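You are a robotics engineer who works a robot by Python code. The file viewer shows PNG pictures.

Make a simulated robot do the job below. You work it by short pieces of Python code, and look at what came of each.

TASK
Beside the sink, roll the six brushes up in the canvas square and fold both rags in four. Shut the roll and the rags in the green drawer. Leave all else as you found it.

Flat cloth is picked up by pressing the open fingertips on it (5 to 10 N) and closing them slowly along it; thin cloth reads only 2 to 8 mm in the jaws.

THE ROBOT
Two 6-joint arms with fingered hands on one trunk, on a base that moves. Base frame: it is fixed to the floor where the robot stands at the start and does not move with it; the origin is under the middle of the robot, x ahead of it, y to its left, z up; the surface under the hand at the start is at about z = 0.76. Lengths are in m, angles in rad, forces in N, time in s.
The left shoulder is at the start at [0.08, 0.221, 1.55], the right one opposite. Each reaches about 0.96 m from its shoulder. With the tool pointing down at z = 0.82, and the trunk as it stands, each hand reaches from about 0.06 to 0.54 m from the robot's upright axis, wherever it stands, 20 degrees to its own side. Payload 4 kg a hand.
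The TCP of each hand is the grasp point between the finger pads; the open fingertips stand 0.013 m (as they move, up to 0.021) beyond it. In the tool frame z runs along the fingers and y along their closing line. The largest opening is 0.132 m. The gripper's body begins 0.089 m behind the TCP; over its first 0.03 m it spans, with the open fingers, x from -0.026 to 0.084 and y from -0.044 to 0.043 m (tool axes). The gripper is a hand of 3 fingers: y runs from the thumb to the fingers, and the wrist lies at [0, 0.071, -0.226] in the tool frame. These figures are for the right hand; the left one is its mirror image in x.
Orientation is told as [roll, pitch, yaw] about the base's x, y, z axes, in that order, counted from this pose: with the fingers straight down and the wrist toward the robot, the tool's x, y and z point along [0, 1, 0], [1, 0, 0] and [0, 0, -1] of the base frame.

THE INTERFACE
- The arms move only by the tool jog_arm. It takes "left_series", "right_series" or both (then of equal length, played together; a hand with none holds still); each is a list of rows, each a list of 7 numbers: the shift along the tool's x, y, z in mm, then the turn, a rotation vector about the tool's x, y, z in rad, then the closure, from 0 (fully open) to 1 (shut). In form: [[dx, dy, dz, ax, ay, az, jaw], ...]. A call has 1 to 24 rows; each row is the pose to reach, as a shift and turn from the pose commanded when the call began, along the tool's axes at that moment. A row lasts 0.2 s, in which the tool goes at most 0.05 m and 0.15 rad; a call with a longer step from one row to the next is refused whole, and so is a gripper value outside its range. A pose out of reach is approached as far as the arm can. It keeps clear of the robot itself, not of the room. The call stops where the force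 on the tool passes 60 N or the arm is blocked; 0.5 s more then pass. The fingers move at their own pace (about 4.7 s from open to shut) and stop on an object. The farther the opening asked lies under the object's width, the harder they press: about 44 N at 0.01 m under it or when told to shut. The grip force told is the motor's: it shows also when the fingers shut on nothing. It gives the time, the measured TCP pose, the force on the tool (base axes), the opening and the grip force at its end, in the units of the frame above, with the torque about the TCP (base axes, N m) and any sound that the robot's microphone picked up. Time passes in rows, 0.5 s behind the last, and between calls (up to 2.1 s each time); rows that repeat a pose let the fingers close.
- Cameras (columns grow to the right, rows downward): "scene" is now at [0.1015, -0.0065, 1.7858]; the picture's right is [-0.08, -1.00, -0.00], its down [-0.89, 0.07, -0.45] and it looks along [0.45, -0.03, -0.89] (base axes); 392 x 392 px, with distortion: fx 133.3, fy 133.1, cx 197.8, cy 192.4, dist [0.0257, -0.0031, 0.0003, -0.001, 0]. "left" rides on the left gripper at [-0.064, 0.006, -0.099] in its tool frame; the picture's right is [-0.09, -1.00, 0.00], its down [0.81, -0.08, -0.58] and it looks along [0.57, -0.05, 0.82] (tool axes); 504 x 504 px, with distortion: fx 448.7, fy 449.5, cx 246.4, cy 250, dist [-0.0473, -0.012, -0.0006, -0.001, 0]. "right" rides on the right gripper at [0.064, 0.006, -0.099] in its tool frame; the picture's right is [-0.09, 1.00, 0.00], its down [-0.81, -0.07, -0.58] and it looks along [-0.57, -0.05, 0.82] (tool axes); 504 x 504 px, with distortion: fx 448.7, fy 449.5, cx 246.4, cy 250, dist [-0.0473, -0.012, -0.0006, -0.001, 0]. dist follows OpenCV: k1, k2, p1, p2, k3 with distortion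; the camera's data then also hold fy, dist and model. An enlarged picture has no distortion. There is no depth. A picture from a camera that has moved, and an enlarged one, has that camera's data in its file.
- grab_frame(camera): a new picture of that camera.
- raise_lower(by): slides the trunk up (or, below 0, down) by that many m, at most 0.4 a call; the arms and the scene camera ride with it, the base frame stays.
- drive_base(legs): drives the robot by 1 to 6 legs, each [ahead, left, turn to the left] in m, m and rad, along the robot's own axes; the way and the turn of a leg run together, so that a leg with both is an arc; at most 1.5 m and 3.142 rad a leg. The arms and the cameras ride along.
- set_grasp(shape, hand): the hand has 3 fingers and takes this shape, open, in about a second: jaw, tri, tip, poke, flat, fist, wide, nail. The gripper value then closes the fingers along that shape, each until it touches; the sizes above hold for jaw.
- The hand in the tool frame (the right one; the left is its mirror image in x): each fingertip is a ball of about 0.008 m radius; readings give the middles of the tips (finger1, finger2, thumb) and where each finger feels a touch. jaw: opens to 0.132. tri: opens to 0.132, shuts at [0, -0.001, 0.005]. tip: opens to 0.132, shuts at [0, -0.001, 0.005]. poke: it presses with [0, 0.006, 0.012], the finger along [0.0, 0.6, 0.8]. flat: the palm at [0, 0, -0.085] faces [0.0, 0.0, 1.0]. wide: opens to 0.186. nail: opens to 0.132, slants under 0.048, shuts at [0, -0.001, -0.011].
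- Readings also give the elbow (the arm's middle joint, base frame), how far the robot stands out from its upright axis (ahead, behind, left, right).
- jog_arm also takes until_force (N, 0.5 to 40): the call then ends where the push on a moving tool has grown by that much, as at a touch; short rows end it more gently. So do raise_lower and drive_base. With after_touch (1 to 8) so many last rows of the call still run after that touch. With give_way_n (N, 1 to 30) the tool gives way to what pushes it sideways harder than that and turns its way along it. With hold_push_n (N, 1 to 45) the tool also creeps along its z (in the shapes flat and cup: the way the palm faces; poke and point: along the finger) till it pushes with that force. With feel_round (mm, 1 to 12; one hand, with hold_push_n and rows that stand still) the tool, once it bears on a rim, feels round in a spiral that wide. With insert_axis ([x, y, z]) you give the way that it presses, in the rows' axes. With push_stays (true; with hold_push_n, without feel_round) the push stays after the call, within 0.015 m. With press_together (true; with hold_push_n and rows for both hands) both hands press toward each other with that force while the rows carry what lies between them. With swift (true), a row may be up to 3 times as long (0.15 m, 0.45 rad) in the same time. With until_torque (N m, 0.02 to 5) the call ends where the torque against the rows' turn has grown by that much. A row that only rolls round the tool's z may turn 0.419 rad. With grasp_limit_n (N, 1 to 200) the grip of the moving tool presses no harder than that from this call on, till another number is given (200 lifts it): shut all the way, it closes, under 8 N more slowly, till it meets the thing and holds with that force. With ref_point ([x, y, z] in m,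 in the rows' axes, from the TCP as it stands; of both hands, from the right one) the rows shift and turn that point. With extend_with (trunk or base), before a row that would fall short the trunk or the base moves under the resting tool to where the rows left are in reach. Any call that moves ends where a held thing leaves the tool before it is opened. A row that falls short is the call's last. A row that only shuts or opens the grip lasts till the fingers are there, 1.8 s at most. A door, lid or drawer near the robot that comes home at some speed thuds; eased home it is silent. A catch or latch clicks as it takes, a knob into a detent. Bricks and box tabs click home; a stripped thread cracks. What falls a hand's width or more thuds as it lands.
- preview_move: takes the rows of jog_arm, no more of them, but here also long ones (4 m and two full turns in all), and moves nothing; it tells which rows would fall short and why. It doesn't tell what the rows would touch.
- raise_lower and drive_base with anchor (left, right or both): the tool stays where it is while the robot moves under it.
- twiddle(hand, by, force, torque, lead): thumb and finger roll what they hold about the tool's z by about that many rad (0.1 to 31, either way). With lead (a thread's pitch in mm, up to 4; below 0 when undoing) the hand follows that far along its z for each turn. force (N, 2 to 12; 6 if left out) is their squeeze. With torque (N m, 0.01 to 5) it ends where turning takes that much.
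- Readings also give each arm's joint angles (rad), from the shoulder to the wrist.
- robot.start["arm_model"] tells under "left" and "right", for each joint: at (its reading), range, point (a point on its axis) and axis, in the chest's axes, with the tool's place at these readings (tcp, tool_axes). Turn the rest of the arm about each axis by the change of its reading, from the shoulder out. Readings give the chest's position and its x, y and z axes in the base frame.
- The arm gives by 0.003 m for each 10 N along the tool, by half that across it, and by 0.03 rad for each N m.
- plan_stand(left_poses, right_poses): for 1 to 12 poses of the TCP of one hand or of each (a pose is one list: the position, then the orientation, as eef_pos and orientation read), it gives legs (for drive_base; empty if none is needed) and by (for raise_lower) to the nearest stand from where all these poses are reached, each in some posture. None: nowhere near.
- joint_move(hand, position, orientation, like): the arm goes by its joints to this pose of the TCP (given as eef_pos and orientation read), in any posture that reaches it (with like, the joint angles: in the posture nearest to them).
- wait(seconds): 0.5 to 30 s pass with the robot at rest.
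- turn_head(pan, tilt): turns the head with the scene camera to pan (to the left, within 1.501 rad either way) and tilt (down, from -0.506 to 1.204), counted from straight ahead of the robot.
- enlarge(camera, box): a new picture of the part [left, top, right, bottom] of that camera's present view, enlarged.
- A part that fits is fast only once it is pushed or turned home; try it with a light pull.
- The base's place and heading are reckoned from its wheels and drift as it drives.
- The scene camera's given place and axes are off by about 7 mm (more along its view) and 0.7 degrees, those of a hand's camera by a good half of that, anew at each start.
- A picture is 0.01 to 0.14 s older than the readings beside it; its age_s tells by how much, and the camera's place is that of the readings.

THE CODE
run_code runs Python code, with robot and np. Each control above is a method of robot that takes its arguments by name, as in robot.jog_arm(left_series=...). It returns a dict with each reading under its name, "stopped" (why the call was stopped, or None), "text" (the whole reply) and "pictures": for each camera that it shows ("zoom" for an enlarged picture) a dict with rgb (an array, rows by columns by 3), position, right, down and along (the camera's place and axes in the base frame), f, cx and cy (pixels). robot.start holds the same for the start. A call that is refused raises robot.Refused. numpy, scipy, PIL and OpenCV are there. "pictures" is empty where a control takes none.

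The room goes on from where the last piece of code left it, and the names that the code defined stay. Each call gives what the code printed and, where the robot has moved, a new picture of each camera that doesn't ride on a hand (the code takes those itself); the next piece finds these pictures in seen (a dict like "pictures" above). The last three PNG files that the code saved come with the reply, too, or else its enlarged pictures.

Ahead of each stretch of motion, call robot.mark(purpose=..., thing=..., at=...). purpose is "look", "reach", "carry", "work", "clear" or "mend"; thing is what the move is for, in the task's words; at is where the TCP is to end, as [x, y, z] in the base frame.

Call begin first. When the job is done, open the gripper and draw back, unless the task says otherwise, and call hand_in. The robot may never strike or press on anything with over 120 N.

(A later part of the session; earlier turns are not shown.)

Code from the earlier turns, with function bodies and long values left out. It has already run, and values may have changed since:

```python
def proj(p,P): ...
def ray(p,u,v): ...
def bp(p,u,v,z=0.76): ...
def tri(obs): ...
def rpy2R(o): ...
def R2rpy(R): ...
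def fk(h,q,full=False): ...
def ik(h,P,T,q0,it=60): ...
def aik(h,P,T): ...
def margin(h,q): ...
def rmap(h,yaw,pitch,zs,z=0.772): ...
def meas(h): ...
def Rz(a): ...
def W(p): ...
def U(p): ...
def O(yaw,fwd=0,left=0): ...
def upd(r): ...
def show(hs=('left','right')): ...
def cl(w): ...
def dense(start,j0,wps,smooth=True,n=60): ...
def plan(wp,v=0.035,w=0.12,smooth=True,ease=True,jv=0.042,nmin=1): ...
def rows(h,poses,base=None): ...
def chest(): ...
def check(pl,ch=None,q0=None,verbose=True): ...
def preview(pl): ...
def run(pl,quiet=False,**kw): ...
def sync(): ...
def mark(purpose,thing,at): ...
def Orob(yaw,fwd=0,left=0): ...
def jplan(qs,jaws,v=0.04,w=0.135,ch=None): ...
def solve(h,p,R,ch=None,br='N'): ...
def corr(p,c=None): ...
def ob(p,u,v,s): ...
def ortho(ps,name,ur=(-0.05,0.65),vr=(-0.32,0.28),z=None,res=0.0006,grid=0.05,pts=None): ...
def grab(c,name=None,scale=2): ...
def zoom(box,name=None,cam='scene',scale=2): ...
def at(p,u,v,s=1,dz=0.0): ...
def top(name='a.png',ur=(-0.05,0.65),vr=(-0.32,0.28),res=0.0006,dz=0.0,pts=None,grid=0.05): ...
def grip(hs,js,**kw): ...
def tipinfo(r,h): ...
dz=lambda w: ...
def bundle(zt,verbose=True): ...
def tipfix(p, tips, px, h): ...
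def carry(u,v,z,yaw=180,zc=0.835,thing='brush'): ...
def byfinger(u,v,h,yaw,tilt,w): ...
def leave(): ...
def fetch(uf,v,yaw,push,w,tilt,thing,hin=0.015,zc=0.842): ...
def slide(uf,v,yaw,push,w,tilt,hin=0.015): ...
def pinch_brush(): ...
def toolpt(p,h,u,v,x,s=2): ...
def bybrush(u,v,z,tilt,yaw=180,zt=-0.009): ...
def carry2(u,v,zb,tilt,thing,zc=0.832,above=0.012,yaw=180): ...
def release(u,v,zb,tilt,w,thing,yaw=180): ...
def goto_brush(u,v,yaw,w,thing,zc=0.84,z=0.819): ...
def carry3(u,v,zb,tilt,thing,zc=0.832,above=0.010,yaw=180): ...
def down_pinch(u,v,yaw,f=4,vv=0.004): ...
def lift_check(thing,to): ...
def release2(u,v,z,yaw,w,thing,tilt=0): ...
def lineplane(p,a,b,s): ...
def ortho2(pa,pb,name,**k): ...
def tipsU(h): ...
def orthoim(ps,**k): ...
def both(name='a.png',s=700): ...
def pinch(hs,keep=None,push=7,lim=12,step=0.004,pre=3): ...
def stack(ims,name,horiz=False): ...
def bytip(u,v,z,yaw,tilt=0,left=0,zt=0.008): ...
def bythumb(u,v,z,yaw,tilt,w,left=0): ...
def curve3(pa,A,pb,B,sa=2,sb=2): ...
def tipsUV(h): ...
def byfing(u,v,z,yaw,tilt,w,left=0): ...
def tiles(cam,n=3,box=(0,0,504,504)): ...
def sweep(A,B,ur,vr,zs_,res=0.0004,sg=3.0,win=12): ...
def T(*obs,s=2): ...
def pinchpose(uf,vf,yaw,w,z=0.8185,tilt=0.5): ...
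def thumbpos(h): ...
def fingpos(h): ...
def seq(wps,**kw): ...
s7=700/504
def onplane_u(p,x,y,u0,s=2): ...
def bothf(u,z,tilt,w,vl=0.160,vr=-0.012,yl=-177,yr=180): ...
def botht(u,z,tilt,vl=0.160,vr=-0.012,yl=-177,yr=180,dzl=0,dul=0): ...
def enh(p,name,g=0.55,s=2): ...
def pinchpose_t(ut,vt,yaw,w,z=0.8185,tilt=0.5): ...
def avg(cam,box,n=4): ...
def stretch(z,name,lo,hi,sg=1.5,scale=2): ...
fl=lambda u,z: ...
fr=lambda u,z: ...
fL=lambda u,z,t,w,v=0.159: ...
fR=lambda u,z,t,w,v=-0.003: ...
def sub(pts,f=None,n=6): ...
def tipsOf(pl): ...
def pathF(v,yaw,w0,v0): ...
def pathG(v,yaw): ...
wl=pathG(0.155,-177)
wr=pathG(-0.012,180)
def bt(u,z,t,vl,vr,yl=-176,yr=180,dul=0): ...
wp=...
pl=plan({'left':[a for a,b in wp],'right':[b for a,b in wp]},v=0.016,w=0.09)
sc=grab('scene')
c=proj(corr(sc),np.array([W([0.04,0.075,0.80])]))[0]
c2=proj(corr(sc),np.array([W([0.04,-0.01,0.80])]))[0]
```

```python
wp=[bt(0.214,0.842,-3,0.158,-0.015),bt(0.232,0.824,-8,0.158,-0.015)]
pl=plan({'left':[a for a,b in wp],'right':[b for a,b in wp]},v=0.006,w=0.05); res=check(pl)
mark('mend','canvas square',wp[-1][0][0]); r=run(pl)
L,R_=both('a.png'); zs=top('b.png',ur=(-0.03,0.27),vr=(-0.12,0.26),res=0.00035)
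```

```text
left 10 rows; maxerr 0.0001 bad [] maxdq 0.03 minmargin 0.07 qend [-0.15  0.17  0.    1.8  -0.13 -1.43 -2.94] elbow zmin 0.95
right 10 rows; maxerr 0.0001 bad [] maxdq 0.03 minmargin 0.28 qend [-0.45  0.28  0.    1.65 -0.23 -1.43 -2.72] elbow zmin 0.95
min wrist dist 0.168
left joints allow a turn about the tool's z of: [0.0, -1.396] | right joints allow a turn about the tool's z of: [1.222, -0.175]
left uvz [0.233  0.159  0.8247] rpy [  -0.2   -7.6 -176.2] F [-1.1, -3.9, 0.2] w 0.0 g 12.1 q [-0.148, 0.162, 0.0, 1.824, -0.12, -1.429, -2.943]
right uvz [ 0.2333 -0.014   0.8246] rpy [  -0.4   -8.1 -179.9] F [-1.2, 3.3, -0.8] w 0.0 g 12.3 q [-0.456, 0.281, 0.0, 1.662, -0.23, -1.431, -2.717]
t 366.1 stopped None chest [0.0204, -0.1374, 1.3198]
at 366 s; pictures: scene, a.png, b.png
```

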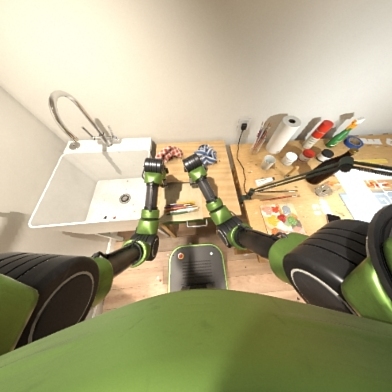

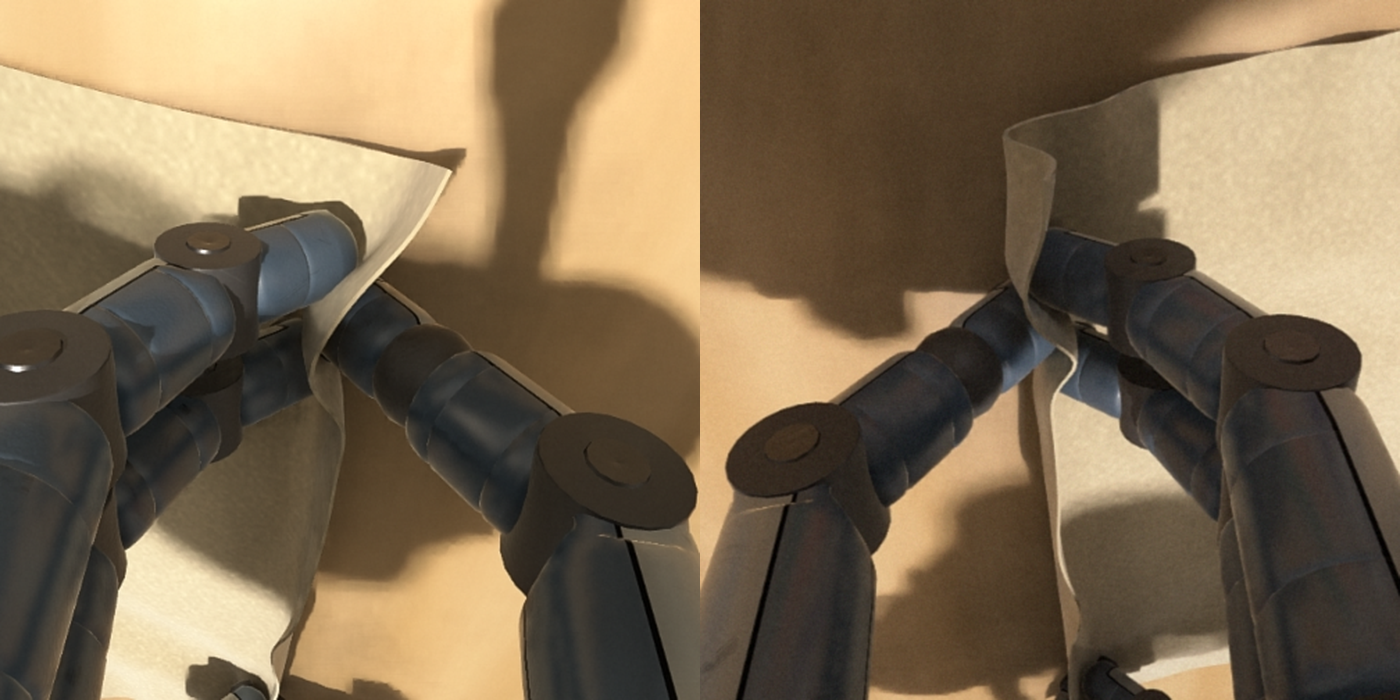

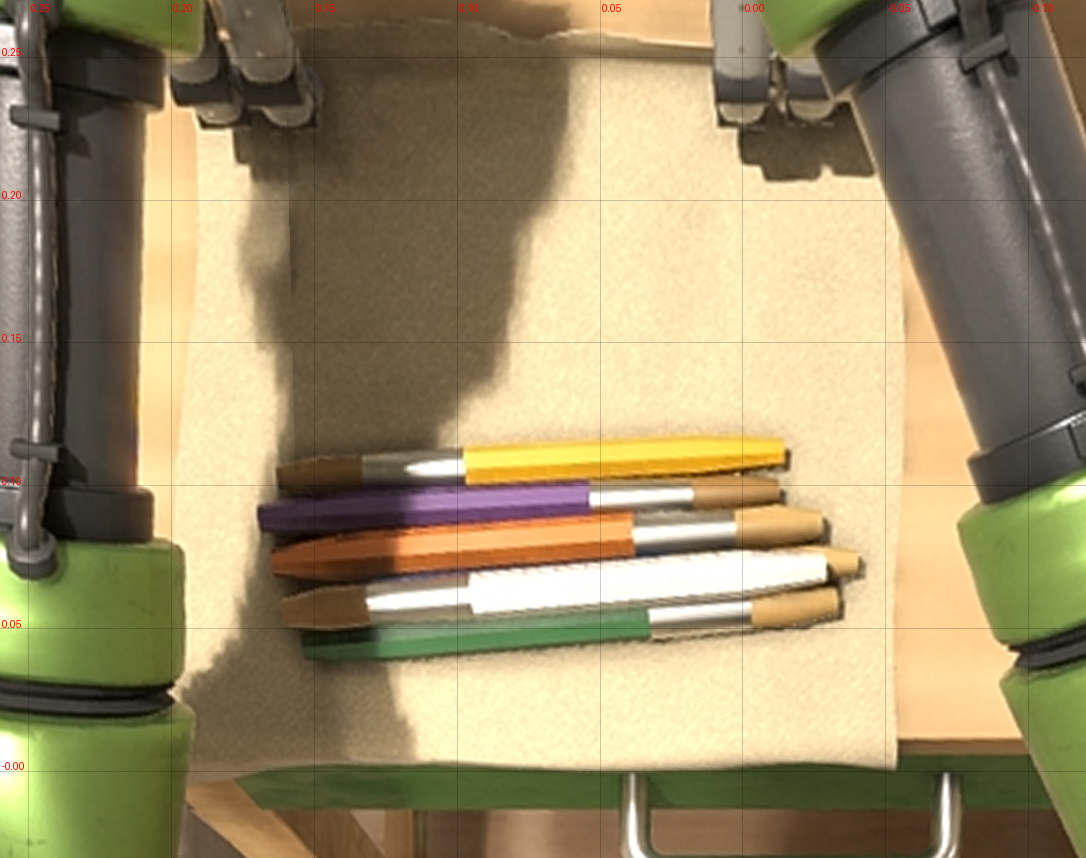

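```python
print(fingpos('left'),fingpos('right'))
def pathH(v,yaw,v2):
    return sub([(0.2235,v,0.821,yaw,-8,0.0),(0.2235,v,0.820,yaw,-3,0.022),(0.232,v,0.814,yaw,6,0.032),(0.256,v,0.8135,yaw,8,0.036),(0.258,v,0.835,yaw,8,0.040)],n=4)
wl=pathH(0.1575,-176,0.15); wr=pathH(-0.015,180,-0.01)
mark('clear','canvas square',wl[-1][0])
pl=plan({'left':wl,'right':wr},v=0.012,w=0.08); check(pl); r=run(pl)
L,R_=both('a.png')
```

```text
[0.22340129 0.15744195 0.82015933] [ 0.22338199 -0.015       0.82016204]
left 11 rows; maxerr 0.0002 bad [] maxdq 0.09 minmargin 0.07 qend [-0.15  0.15  0.    1.84 -0.18 -1.17 -2.91] elbow zmin 0.95
right 11 rows; maxerr 0.0002 bad [] maxdq 0.08 minmargin 0.28 qend [-0.46  0.26  0.    1.68 -0.36 -1.19 -2.68] elbow zmin 0.96
min wrist dist 0.168
left joints allow a turn about the tool's z of: [0.0, -1.571] | right joints allow a turn about the tool's z of: [1.571, -0.175]
left uvz [0.2846 0.1594 0.8434] rpy [   0.8    7.8 -176.2] F [-0.6, 0.1, -0.3] w 0.0403 g 0.0 q [-0.15, 0.14, 0.0, 1.852, -0.166, -1.169, -2.918]
right uvz [ 0.285  -0.0154  0.8426] rpy [  0.2   7.6 179.9] F [-0.4, 0.3, -0.5] w 0.039 g 0.1 q [-0.468, 0.258, 0.0, 1.691, -0.367, -1.196, -2.679]
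t 368.8 stopped None chest [0.0205, -0.1374, 1.3198]
at 369 s; pictures: scene, a.png
```

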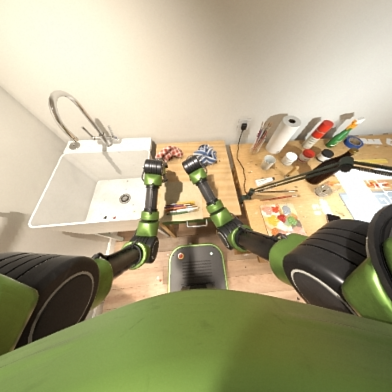

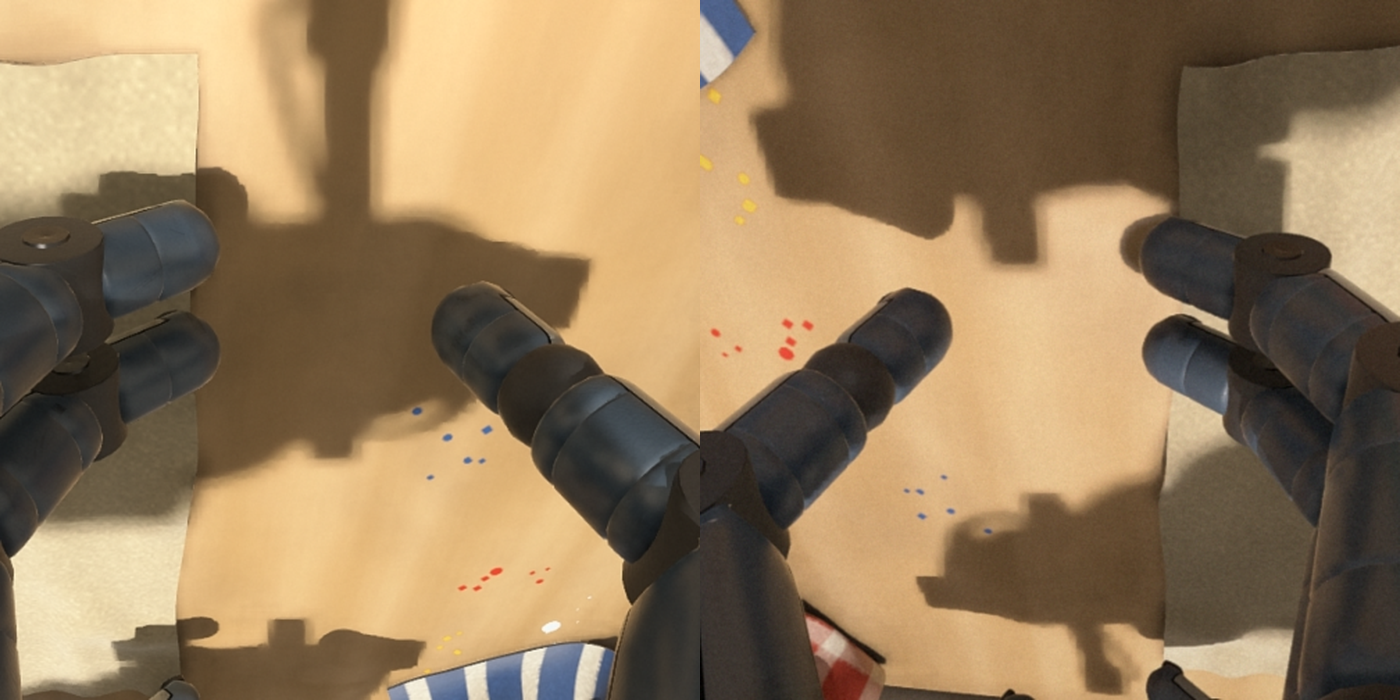

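```python
for n,P_,p in [('L',L,(198,54)),('L',L,(197,460)),('R',R_,(483,67)),('R',R_,(465,500))]: print(n,np.round(at(P_,*p,s7,0.0),4))
def pathI(v0,v,yaw):
    return [byfing(0.22,v0,0.858,yaw,10,0.048),byfing(0.10,v,0.866,yaw,20,0.068),byfing(0.025,v,0.850,yaw,27,0.082),byfing(0.012,v,0.826,yaw,28,0.085)]
wl=pathI(0.158,0.163,-177); wr=pathI(-0.015,-0.016,180)
mark('reach','canvas square',wl[-1][0])
pl=plan({'left':wl,'right':wr},v=0.03,w=0.1); check(pl); r=run(pl)
L,R_=both('a.png')
```

```text
L [0.2576 0.1944 0.8   ]
L [0.2617 0.0781 0.8   ]
R [ 0.256  -0.0553  0.8   ]
R [0.2584 0.0851 0.8   ]
left 10 rows; maxerr 0.0002 bad [] maxdq 0.18 minmargin 0.07 qend [-0.46 -0.7   0.    2.41 -0.74 -0.72 -2.31] elbow zmin 0.94
right 10 rows; maxerr 0.0000 bad [] maxdq 0.12 minmargin 0.28 qend [-1.05 -0.37  0.    2.24 -1.02 -1.22 -2.07] elbow zmin 0.94
min wrist dist 0.170
left joints allow a turn about the tool's z of: [0.175, -1.745] | right joints allow a turn about the tool's z of: [1.047, -0.698]
left uvz [0.0534 0.1657 0.8548] rpy [   1.9   27.9 -176.3] F [-0.1, 0.1, 0.0] w 0.0838 g 0.0 q [-0.459, -0.705, 0.0, 2.419, -0.74, -0.721, -2.306]
right uvz [ 0.0536 -0.0153  0.854 ] rpy [1.000e-01 2.800e+01 1.799e+02] F [-0.5, 1.5, 0.7] w 0.0854 g 0.0 q [-1.056, -0.368, 0.0, 2.238, -1.023, -1.237, -2.066]
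t 371.4 stopped None chest [0.0178, -0.1379, 1.3198]
at 371 s; pictures: scene, a.png
```

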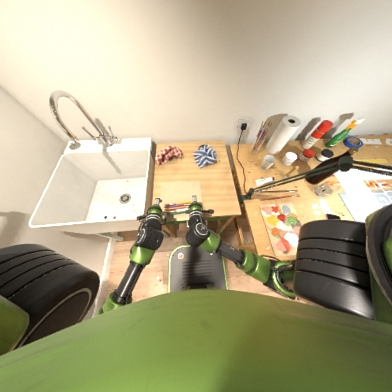

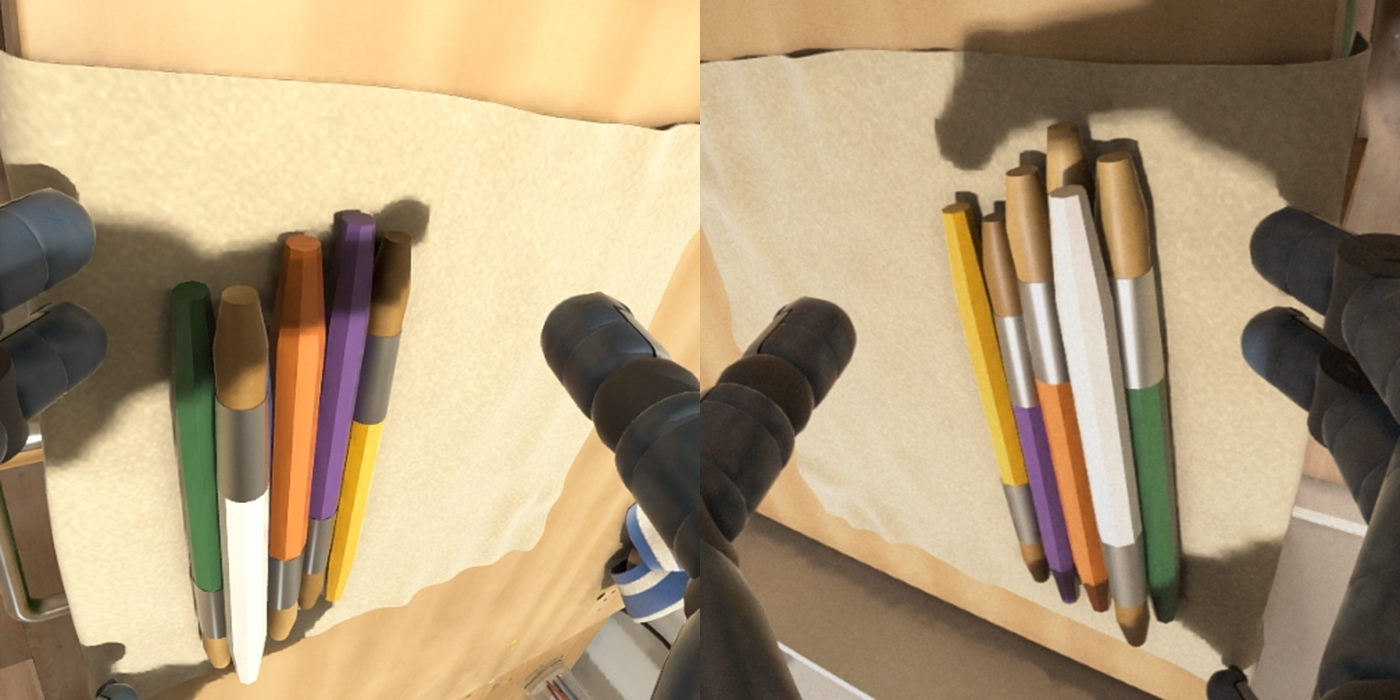

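```python
zr=zoom([404,0,504,100],'a.png',cam='right'); zl=zoom([0,0,100,100],'b.png',cam='left')
sc=grab('scene'); c=proj(corr(sc),np.array([W([0.02,0.075,0.80])]))[0]
z1=zoom([c[0]-26,c[1]-26,c[0]+26,c[1]+26],'c.png',scale=3)
for n,P_,p in [('Rcorner',R_,(657,35)),('Rbulge',R_,(668,52)),('Rmid',R_,(605,440)),('Rmid2',R_,(570,620)),('Lmid',L,(45,470)),('Lmid2',L,(75,630))]:
    print(n,p,[np.round(at(P_,*p,s7,dz),4) for dz in (-0.005,-0.015,-0.025)])
```

```text
Rcorner (657, 35) [array([ 0.007 , -0.0603,  0.795 ]), array([ 0.0077, -0.0586,  0.785 ]), array([ 0.0084, -0.057 ,  0.775 ])]
Rbulge (668, 52) [array([ 0.0044, -0.0571,  0.795 ]), array([ 0.0049, -0.0552,  0.785 ]), array([ 0.0055, -0.0533,  0.775 ])]
Rmid (605, 440) [array([0.003 , 0.0511, 0.795 ]), array([0.0034, 0.0602, 0.785 ]), array([0.0039, 0.0693, 0.775 ])]
Rmid2 (570, 620) [array([0.0021, 0.1483, 0.795 ]), array([0.0025, 0.1638, 0.785 ]), array([0.0029, 0.1793, 0.775 ])]
Lmid (45, 470) [array([0.0043, 0.0844, 0.795 ]), array([0.0045, 0.0743, 0.785 ]), array([0.0048, 0.0642, 0.775 ])]
Lmid2 (75, 630) [array([ 0.0049, -0.0016,  0.795 ]), array([ 0.0052, -0.0177,  0.785 ]), array([ 0.0055, -0.0338,  0.775 ])]
at 371 s; pictures: a.png, b.png, c.png
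```

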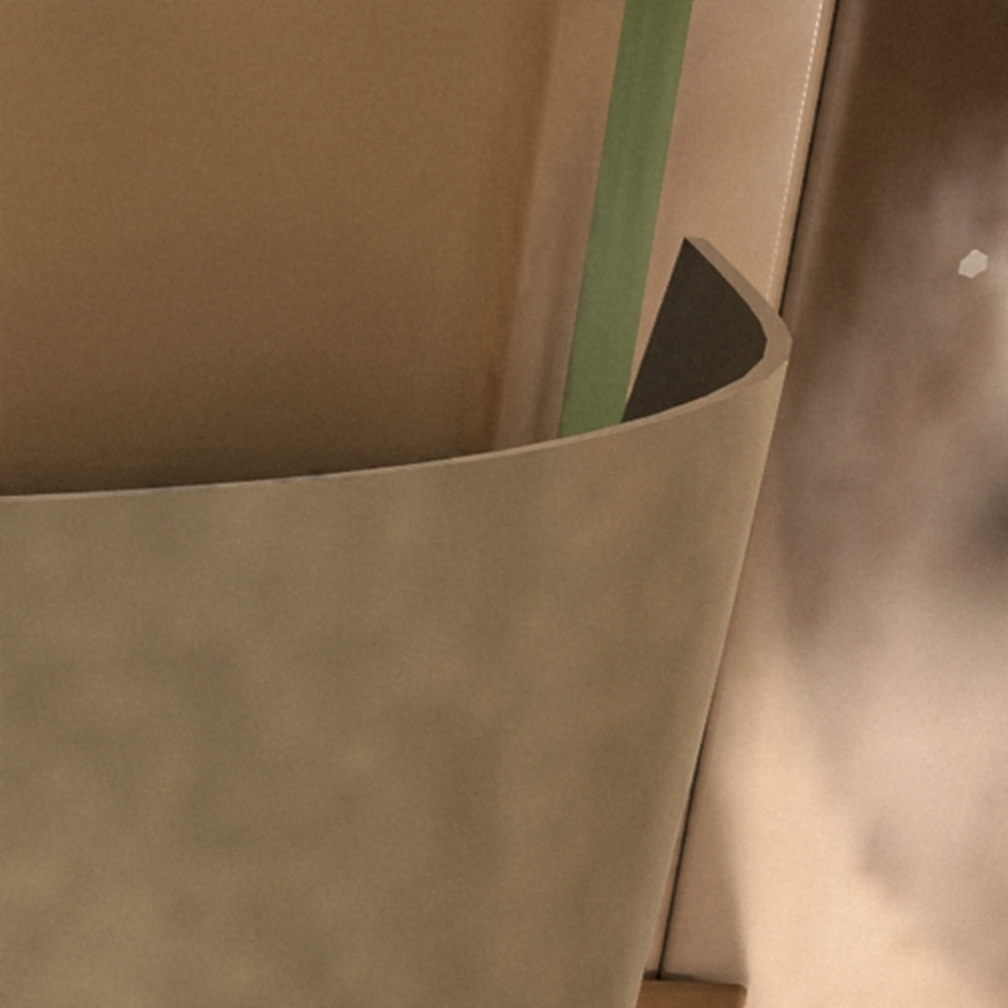

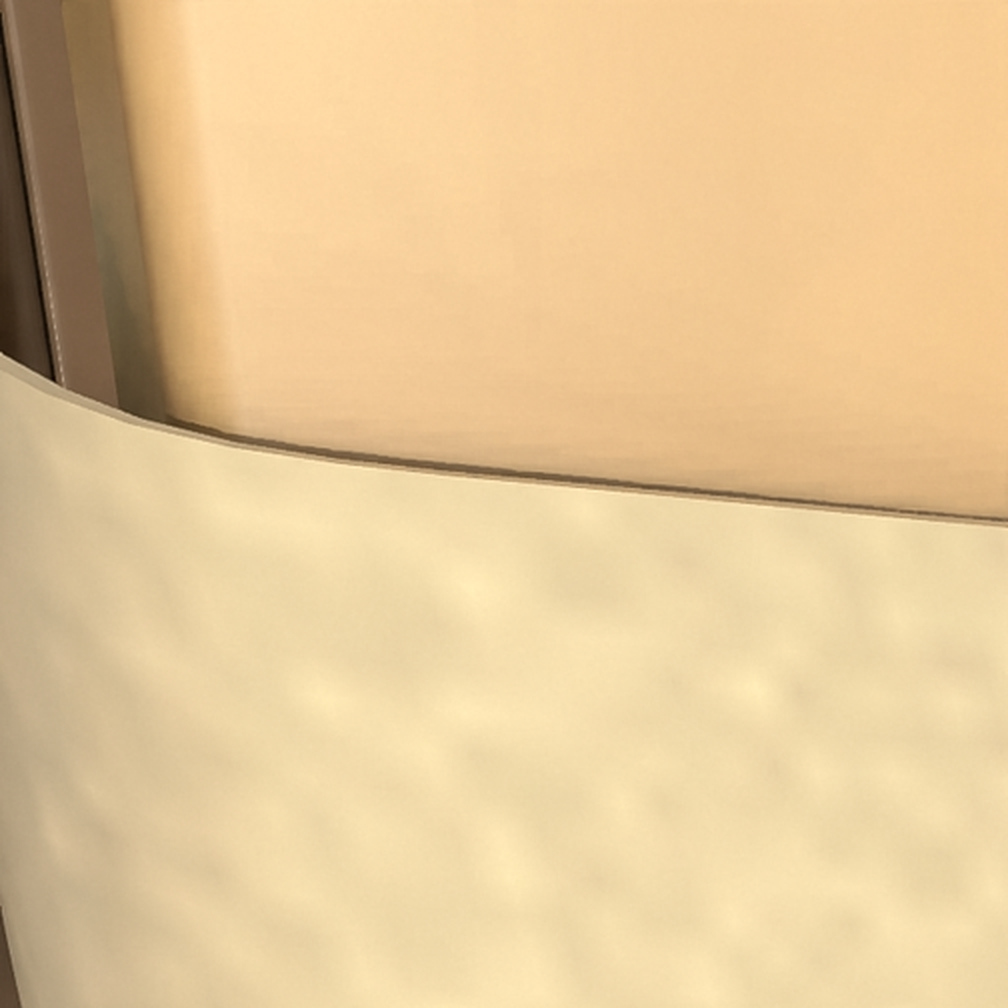

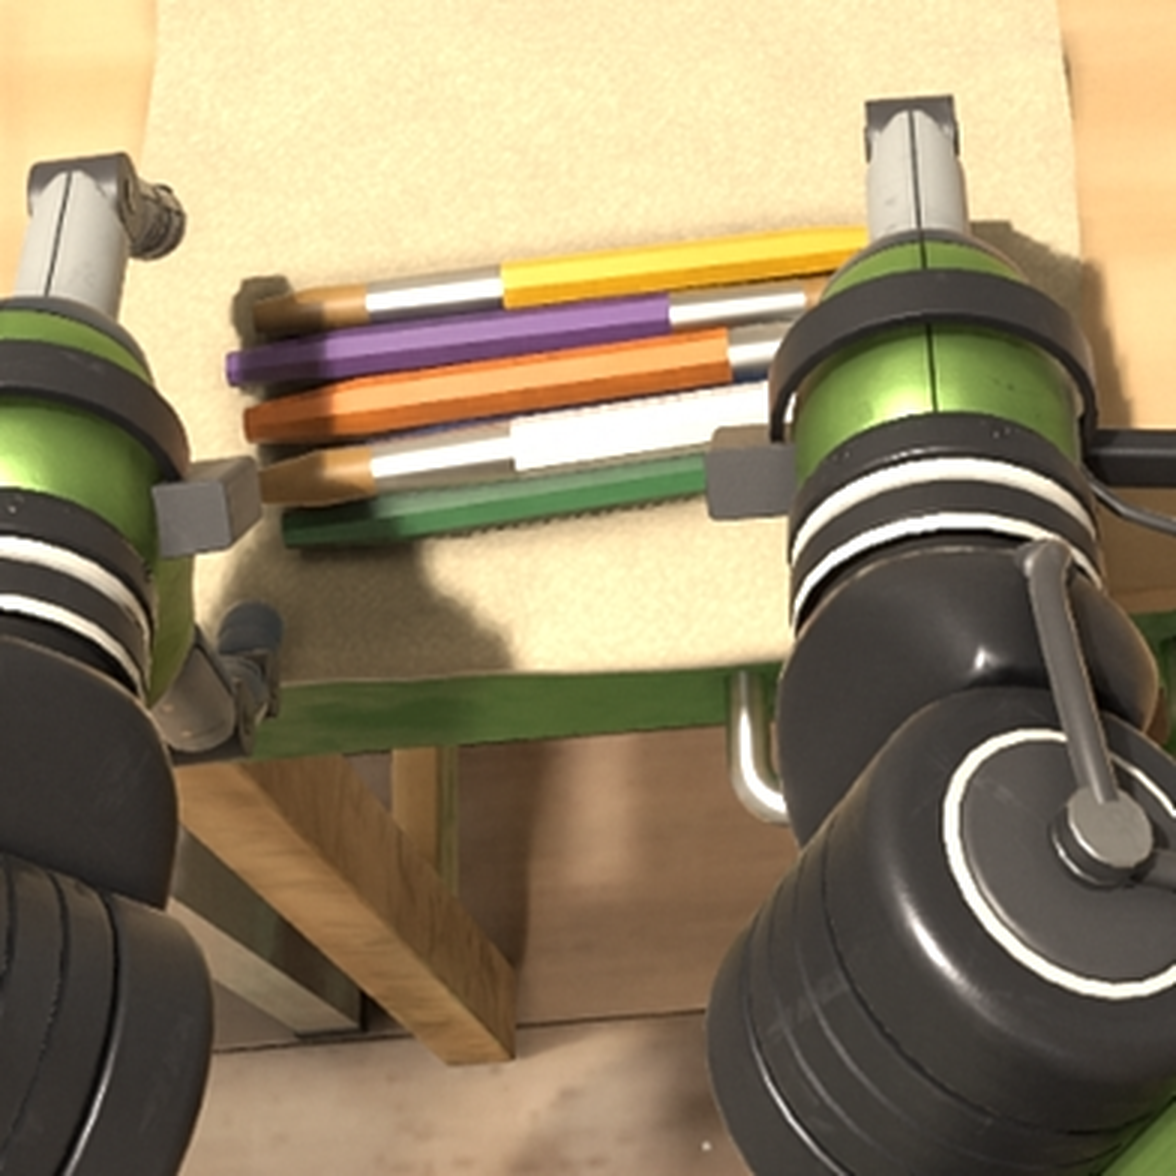

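```python
def pathJ(v,yaw):
    return sub([(0.012,v,0.826,yaw,28,0.085),(0.027,v,0.817,yaw,25,0.085),(0.028,v,0.8088,yaw,24,0.085),(0.0145,v,0.8088,yaw,24,0.085),(0.010,v,0.816,yaw,26,0.087),(-0.020,v,0.815,yaw,33,0.092)],n=3)
wl=pathJ(0.163,-177); wr=pathJ(-0.016,180)
mark('work','canvas square',wl[8][0])
pl=plan({'left':wl[:6],'right':wr[:6]},v=0.008); r=run(pl)
pl=plan({'left':wl[6:9],'right':wr[6:9]},v=0.004); pl2=None
r=run(pl)
pl=plan({'left':wl[9:],'right':wr[9:]},v=0.012); r=run(pl)
L,R_=both('a.png')
```

```text
left joints allow a turn about the tool's z of: [0.175, -1.745] | right joints allow a turn about the tool's z of: [1.222, -0.524]
left uvz [0.0711 0.1654 0.835 ] rpy [   1.2   23.9 -176.9] F [0.6, 0.1, 2.0] w 0.0835 g 0.1 q [-0.374, -0.618, 0.0, 2.358, -0.562, -0.744, -2.496]
right uvz [ 0.0713 -0.0158  0.8347] rpy [ -0.2  24.1 179.8] F [-1.7, 1.7, 2.5] w 0.0854 g 0.1 q [-0.953, -0.33, 0.0, 2.183, -0.913, -1.182, -2.133]
t 372.9 stopped None chest [0.0176, -0.138, 1.3199]
left joints allow a turn about the tool's z of: [0.175, -1.745] | right joints allow a turn about the tool's z of: [1.047, -0.698]
left uvz [0.0579 0.1651 0.835 ] rpy [   1.3   23.8 -176.9] F [0.8, 0.5, 2.8] w 0.0838 g 0.2 q [-0.408, -0.656, 0.0, 2.377, -0.609, -0.745, -2.436]
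right uvz [ 0.0584 -0.0156  0.8346] rpy [-1.000e-01  2.390e+01  1.797e+02] F [0.0, 2.0, 1.0] w 0.0851 g 0.1 q [-0.995, -0.349, 0.0, 2.199, -0.934, -1.211, -2.103]
t 374.6 stopped None chest [0.0177, -0.1379, 1.3198]
left joints allow a turn about the tool's z of: [0.175, -1.745] | right joints allow a turn about the tool's z of: [1.047, -0.873]
left uvz [0.0226 0.1667 0.8482] rpy [   2.3   33.1 -176.4] F [0.0, 0.5, 0.5] w 0.0915 g 0.1 q [-0.661, -0.831, 0.0, 2.395, -1.134, -0.744, -1.862]
right uvz [ 0.0226 -0.0153  0.8485] rpy [1.000e-01 3.260e+01 1.798e+02] F [-0.8, 1.7, 0.3] w 0.0934 g 0.2 q [-1.23, -0.431, 0.0, 2.22, -1.189, -1.321, -1.892]
t 377.1 stopped None chest [0.0175, -0.1378, 1.3198]
at 377 s; pictures: scene, a.png
```

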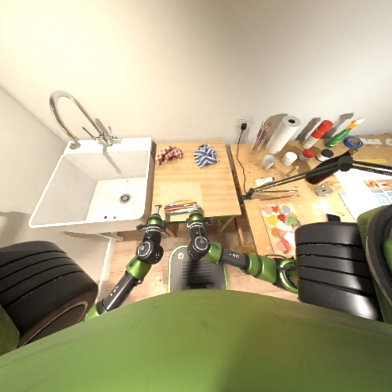

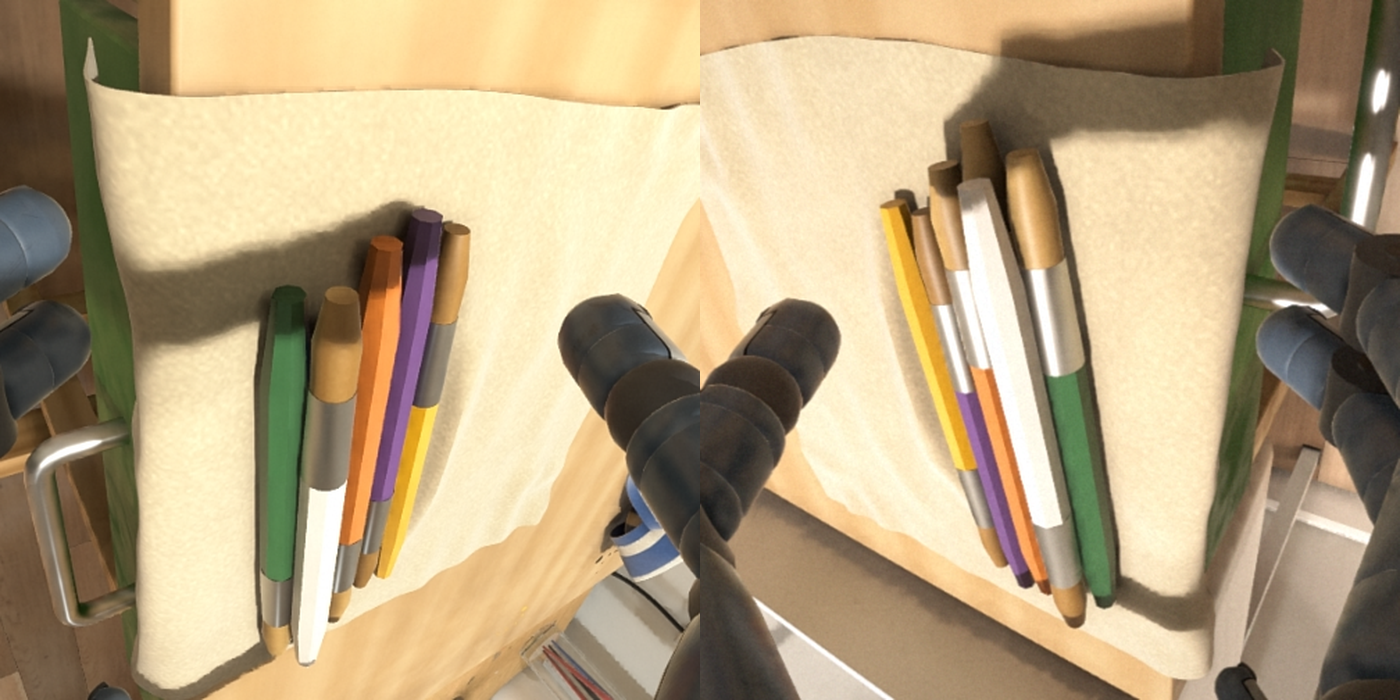

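```python
zr=zoom([370,0,490,120],'a.png',cam='right'); zl=zoom([20,0,140,120],'b.png',cam='left')
sc=grab('scene'); c=proj(corr(sc),np.array([W([0.02,0.075,0.80])]))[0]
z1=zoom([c[0]-26,c[1]-26,c[0]+26,c[1]+26],'c.png',scale=3)
for n,P_,p in [('Rcorner',R_,(572,47)),('Rbulge',R_,(583,62)),('R1',R_,(553,240)),('Rmid',R_,(520,440)),('Rmid2',R_,(505,620)),('Lcorner',L,(91,37)),('Lbulge',L,(84,75)),('L1',L,(120,270)),('Lmid',L,(135,400)),('Lmid2',L,(137,630))]:
    print(n,p,[np.round(at(P_,*p,s7,dz),4) for dz in (-0.005,-0.015,-0.025,-0.035)])
```

```text
Rcorner (572, 47) [array([-0.0044, -0.0591,  0.795 ]), array([-0.0017, -0.0572,  0.785 ]), array([ 0.001 , -0.0554,  0.775 ]), array([ 0.0037, -0.0535,  0.765 ])]
Rbulge (583, 62) [array([-0.0069, -0.0563,  0.795 ]), array([-0.0044, -0.0542,  0.785 ]), array([-0.0019, -0.0521,  0.775 ]), array([ 6.00e-04, -5.00e-02,  7.65e-01])]
R1 (553, 240) [array([-0.004 , -0.0154,  0.795 ]), array([-0.0013, -0.0104,  0.785 ]), array([ 0.0014, -0.0054,  0.775 ]), array([ 4.10e-03, -4.00e-04,  7.65e-01])]
Rmid (520, 440) [array([-1.00e-04,  5.30e-02,  7.95e-01]), array([0.0029, 0.0628, 0.785 ]), array([0.0059, 0.0727, 0.775 ]), array([0.0089, 0.0826, 0.765 ])]
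Rmid2 (505, 620) [array([-0.0009,  0.1527,  0.795 ]), array([0.002 , 0.1696, 0.785 ]), array([0.0049, 0.1866, 0.775 ]), array([0.0079, 0.2036, 0.765 ])]
Lcorner (91, 37) [array([-0.0032,  0.204 ,  0.795 ]), array([-6.000e-04,  2.021e-01,  7.850e-01]), array([0.002 , 0.2002, 0.775 ]), array([0.0046, 0.1983, 0.765 ])]
Lbulge (84, 75) [array([-0.0049,  0.1971,  0.795 ]), array([-0.0024,  0.1947,  0.785 ]), array([1.000e-04, 1.922e-01, 7.750e-01]), array([0.0025, 0.1898, 0.765 ])]
L1 (120, 270) [array([4.000e-04, 1.536e-01, 7.950e-01]), array([0.0032, 0.1478, 0.785 ]), array([0.0061, 0.142 , 0.775 ]), array([0.0089, 0.1362, 0.765 ])]
Lmid (135, 400) [array([0.0025, 0.113 , 0.795 ]), array([0.0055, 0.1041, 0.785 ]), array([0.0085, 0.0952, 0.775 ]), array([0.0116, 0.0863, 0.765 ])]
Lmid2 (137, 630) [array([-1.50e-03,  7.00e-04,  7.95e-01]), array([ 0.0012, -0.0168,  0.785 ]), array([ 0.0039, -0.0343,  0.775 ]), array([ 0.0066, -0.0518,  0.765 ])]
at 377 s; pictures: a.png, b.png, c.png
```

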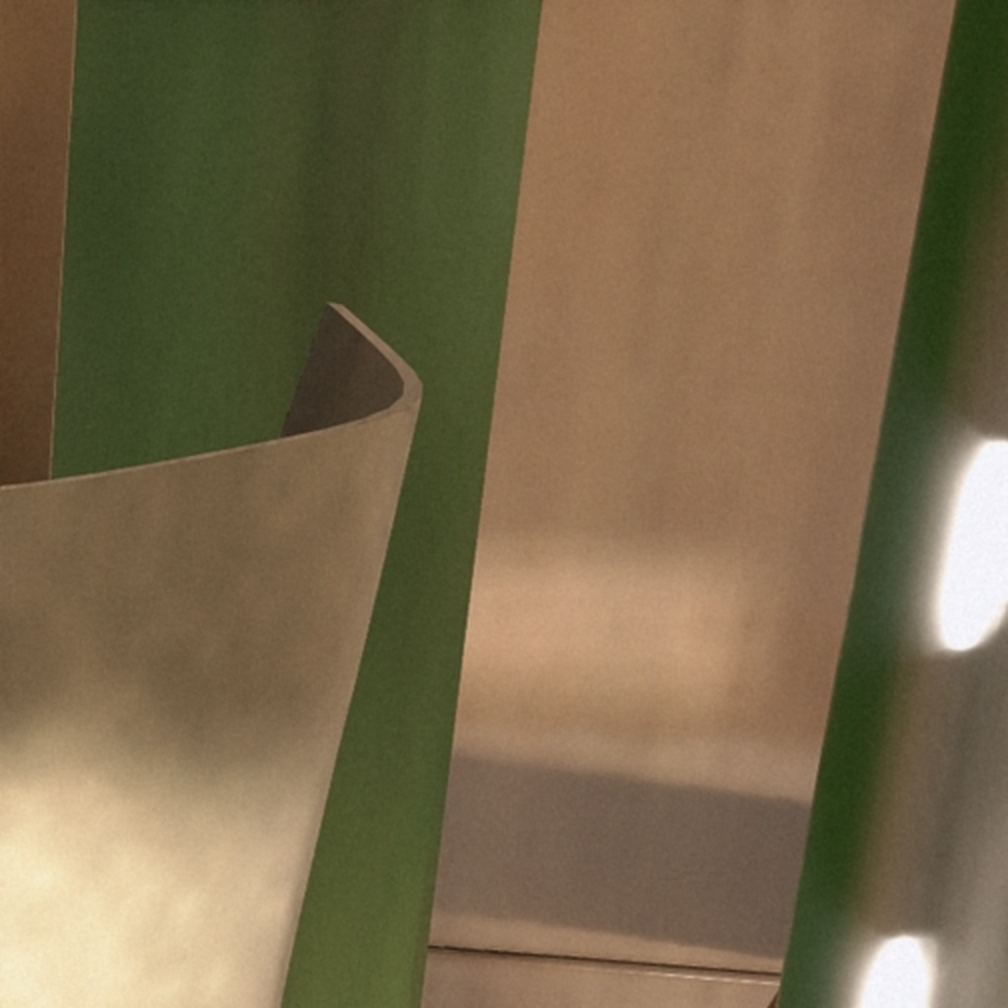

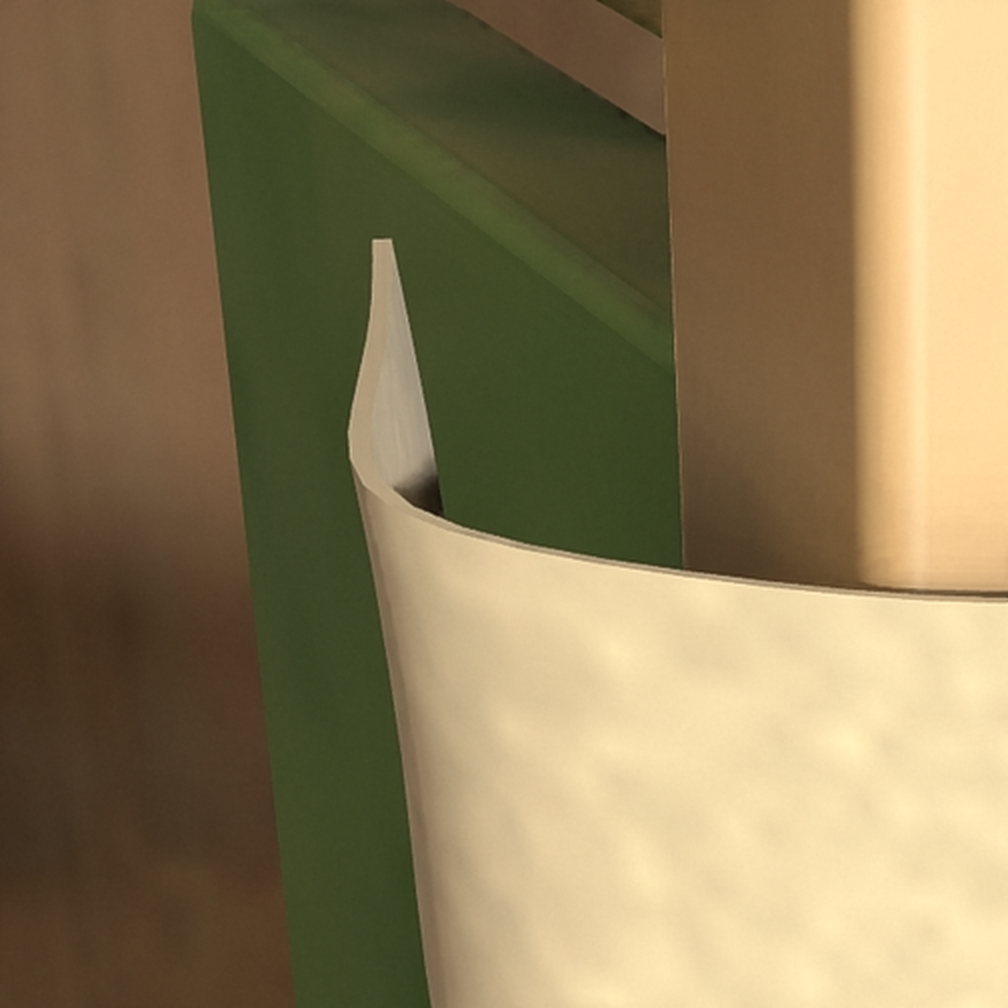

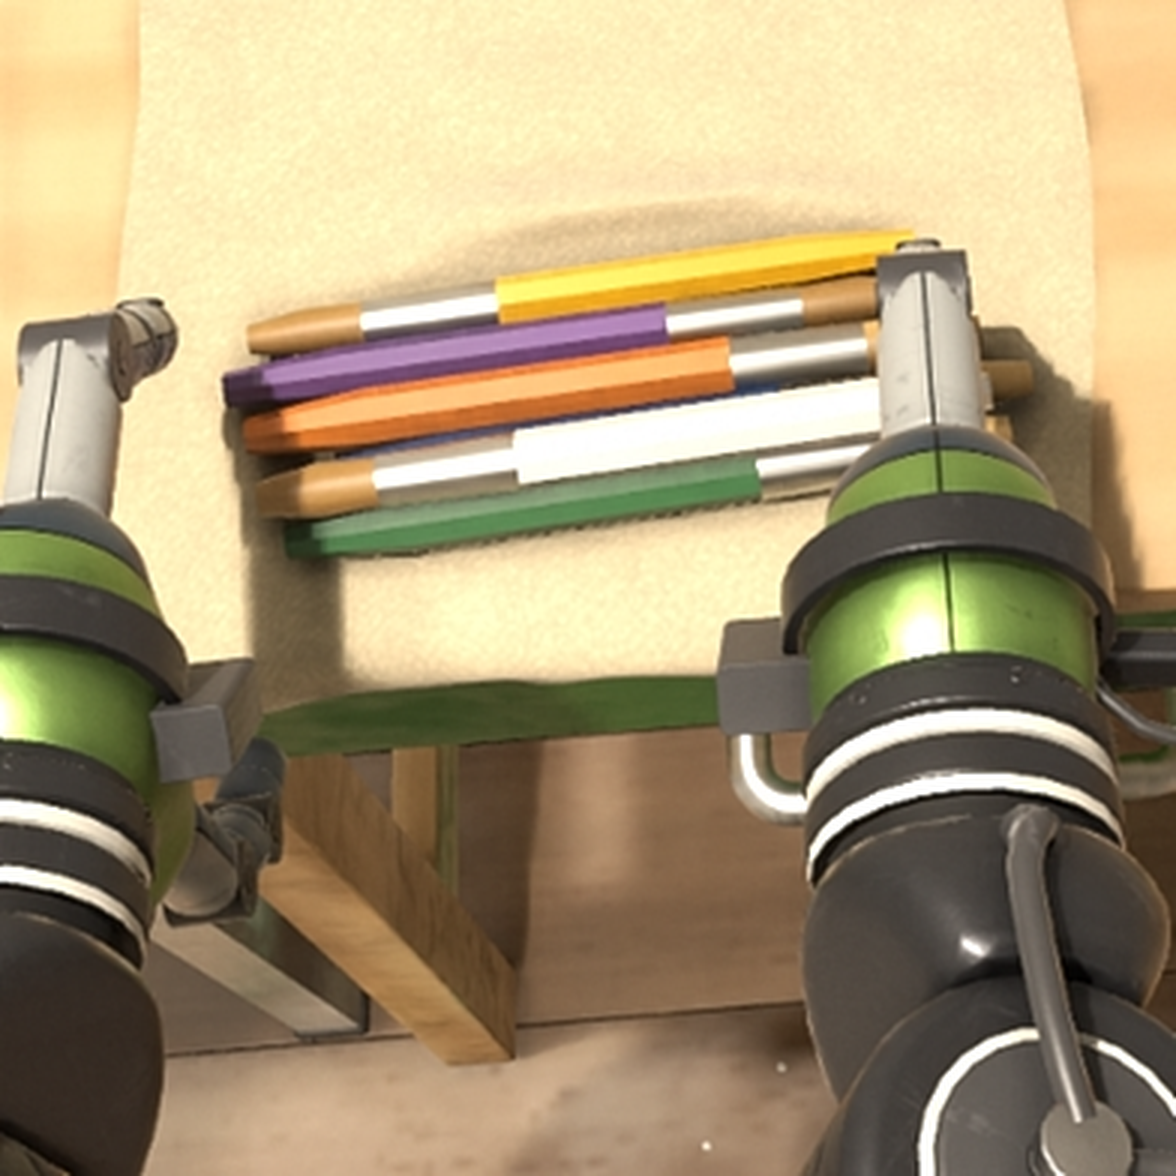

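```python
def pathK(v0,v,yaw):
    return sub([(-0.020,v0,0.815,yaw,33,0.092),(-0.026,v,0.790,yaw,41,0.096),(-0.022,v,0.766,yaw,45,0.098),(-0.008,v,0.762,yaw,45,0.098),(0.0062,v,0.764,yaw,45,0.098)],n=3)
wl=pathK(0.163,0.177,-177); wr=pathK(-0.016,-0.033,180)
mark('reach','canvas square',wl[-1][0])
pl=plan({'left':wl,'right':wr},v=0.014,w=0.11); check(pl); r=run(pl)
for h in pl: print(h,[np.round(t,4) for t in tipsU(h)])
L0,R0=L,R_
L,R_=both('a.png')
zr=zoom([384,60,504,300],'b.png',cam='right'); zl=zoom([0,60,120,300],'c.png',cam='left')
```

```text
left 7 rows; maxerr 0.0001 bad [] maxdq 0.21 minmargin 0.20 qend [-0.58 -0.8   0.    2.14 -1.74 -0.63 -1.27] elbow zmin 1.03
right 7 rows; maxerr 0.0001 bad [] maxdq 0.11 minmargin 0.36 qend [-1.22 -0.48  0.    2.01 -1.49 -1.21 -1.56] elbow zmin 0.97
min wrist dist 0.186
left joints allow a turn about the tool's z of: [0.175, -4.189] | right joints allow a turn about the tool's z of: [1.396, -0.873]
left uvz [0.0434 0.1809 0.8072] rpy [   2.8   44.8 -176.1] F [0.4, 0.1, 0.3] w 0.0979 g 0.2 q [-0.571, -0.812, 0.0, 2.147, -1.752, -0.614, -1.253]
right uvz [ 0.0433 -0.0329  0.8073] rpy [  0.   44.8 179.7] F [-1.9, 2.0, 0.6] w 0.1002 g 0.0 q [-1.234, -0.478, 0.0, 2.009, -1.489, -1.232, -1.559]
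t 378.9 stopped None chest [0.0176, -0.1379, 1.3198]
left [array([0.0061, 0.1901, 0.7631]), array([0.0065, 0.1664, 0.7641]), array([0.087 , 0.184 , 0.8455])]
right [array([ 0.0072, -0.0443,  0.7634]), array([ 0.0078, -0.0205,  0.7631]), array([ 0.0881, -0.0334,  0.8448])]
at 379 s; pictures: scene, a.png, b.png, c.png
```

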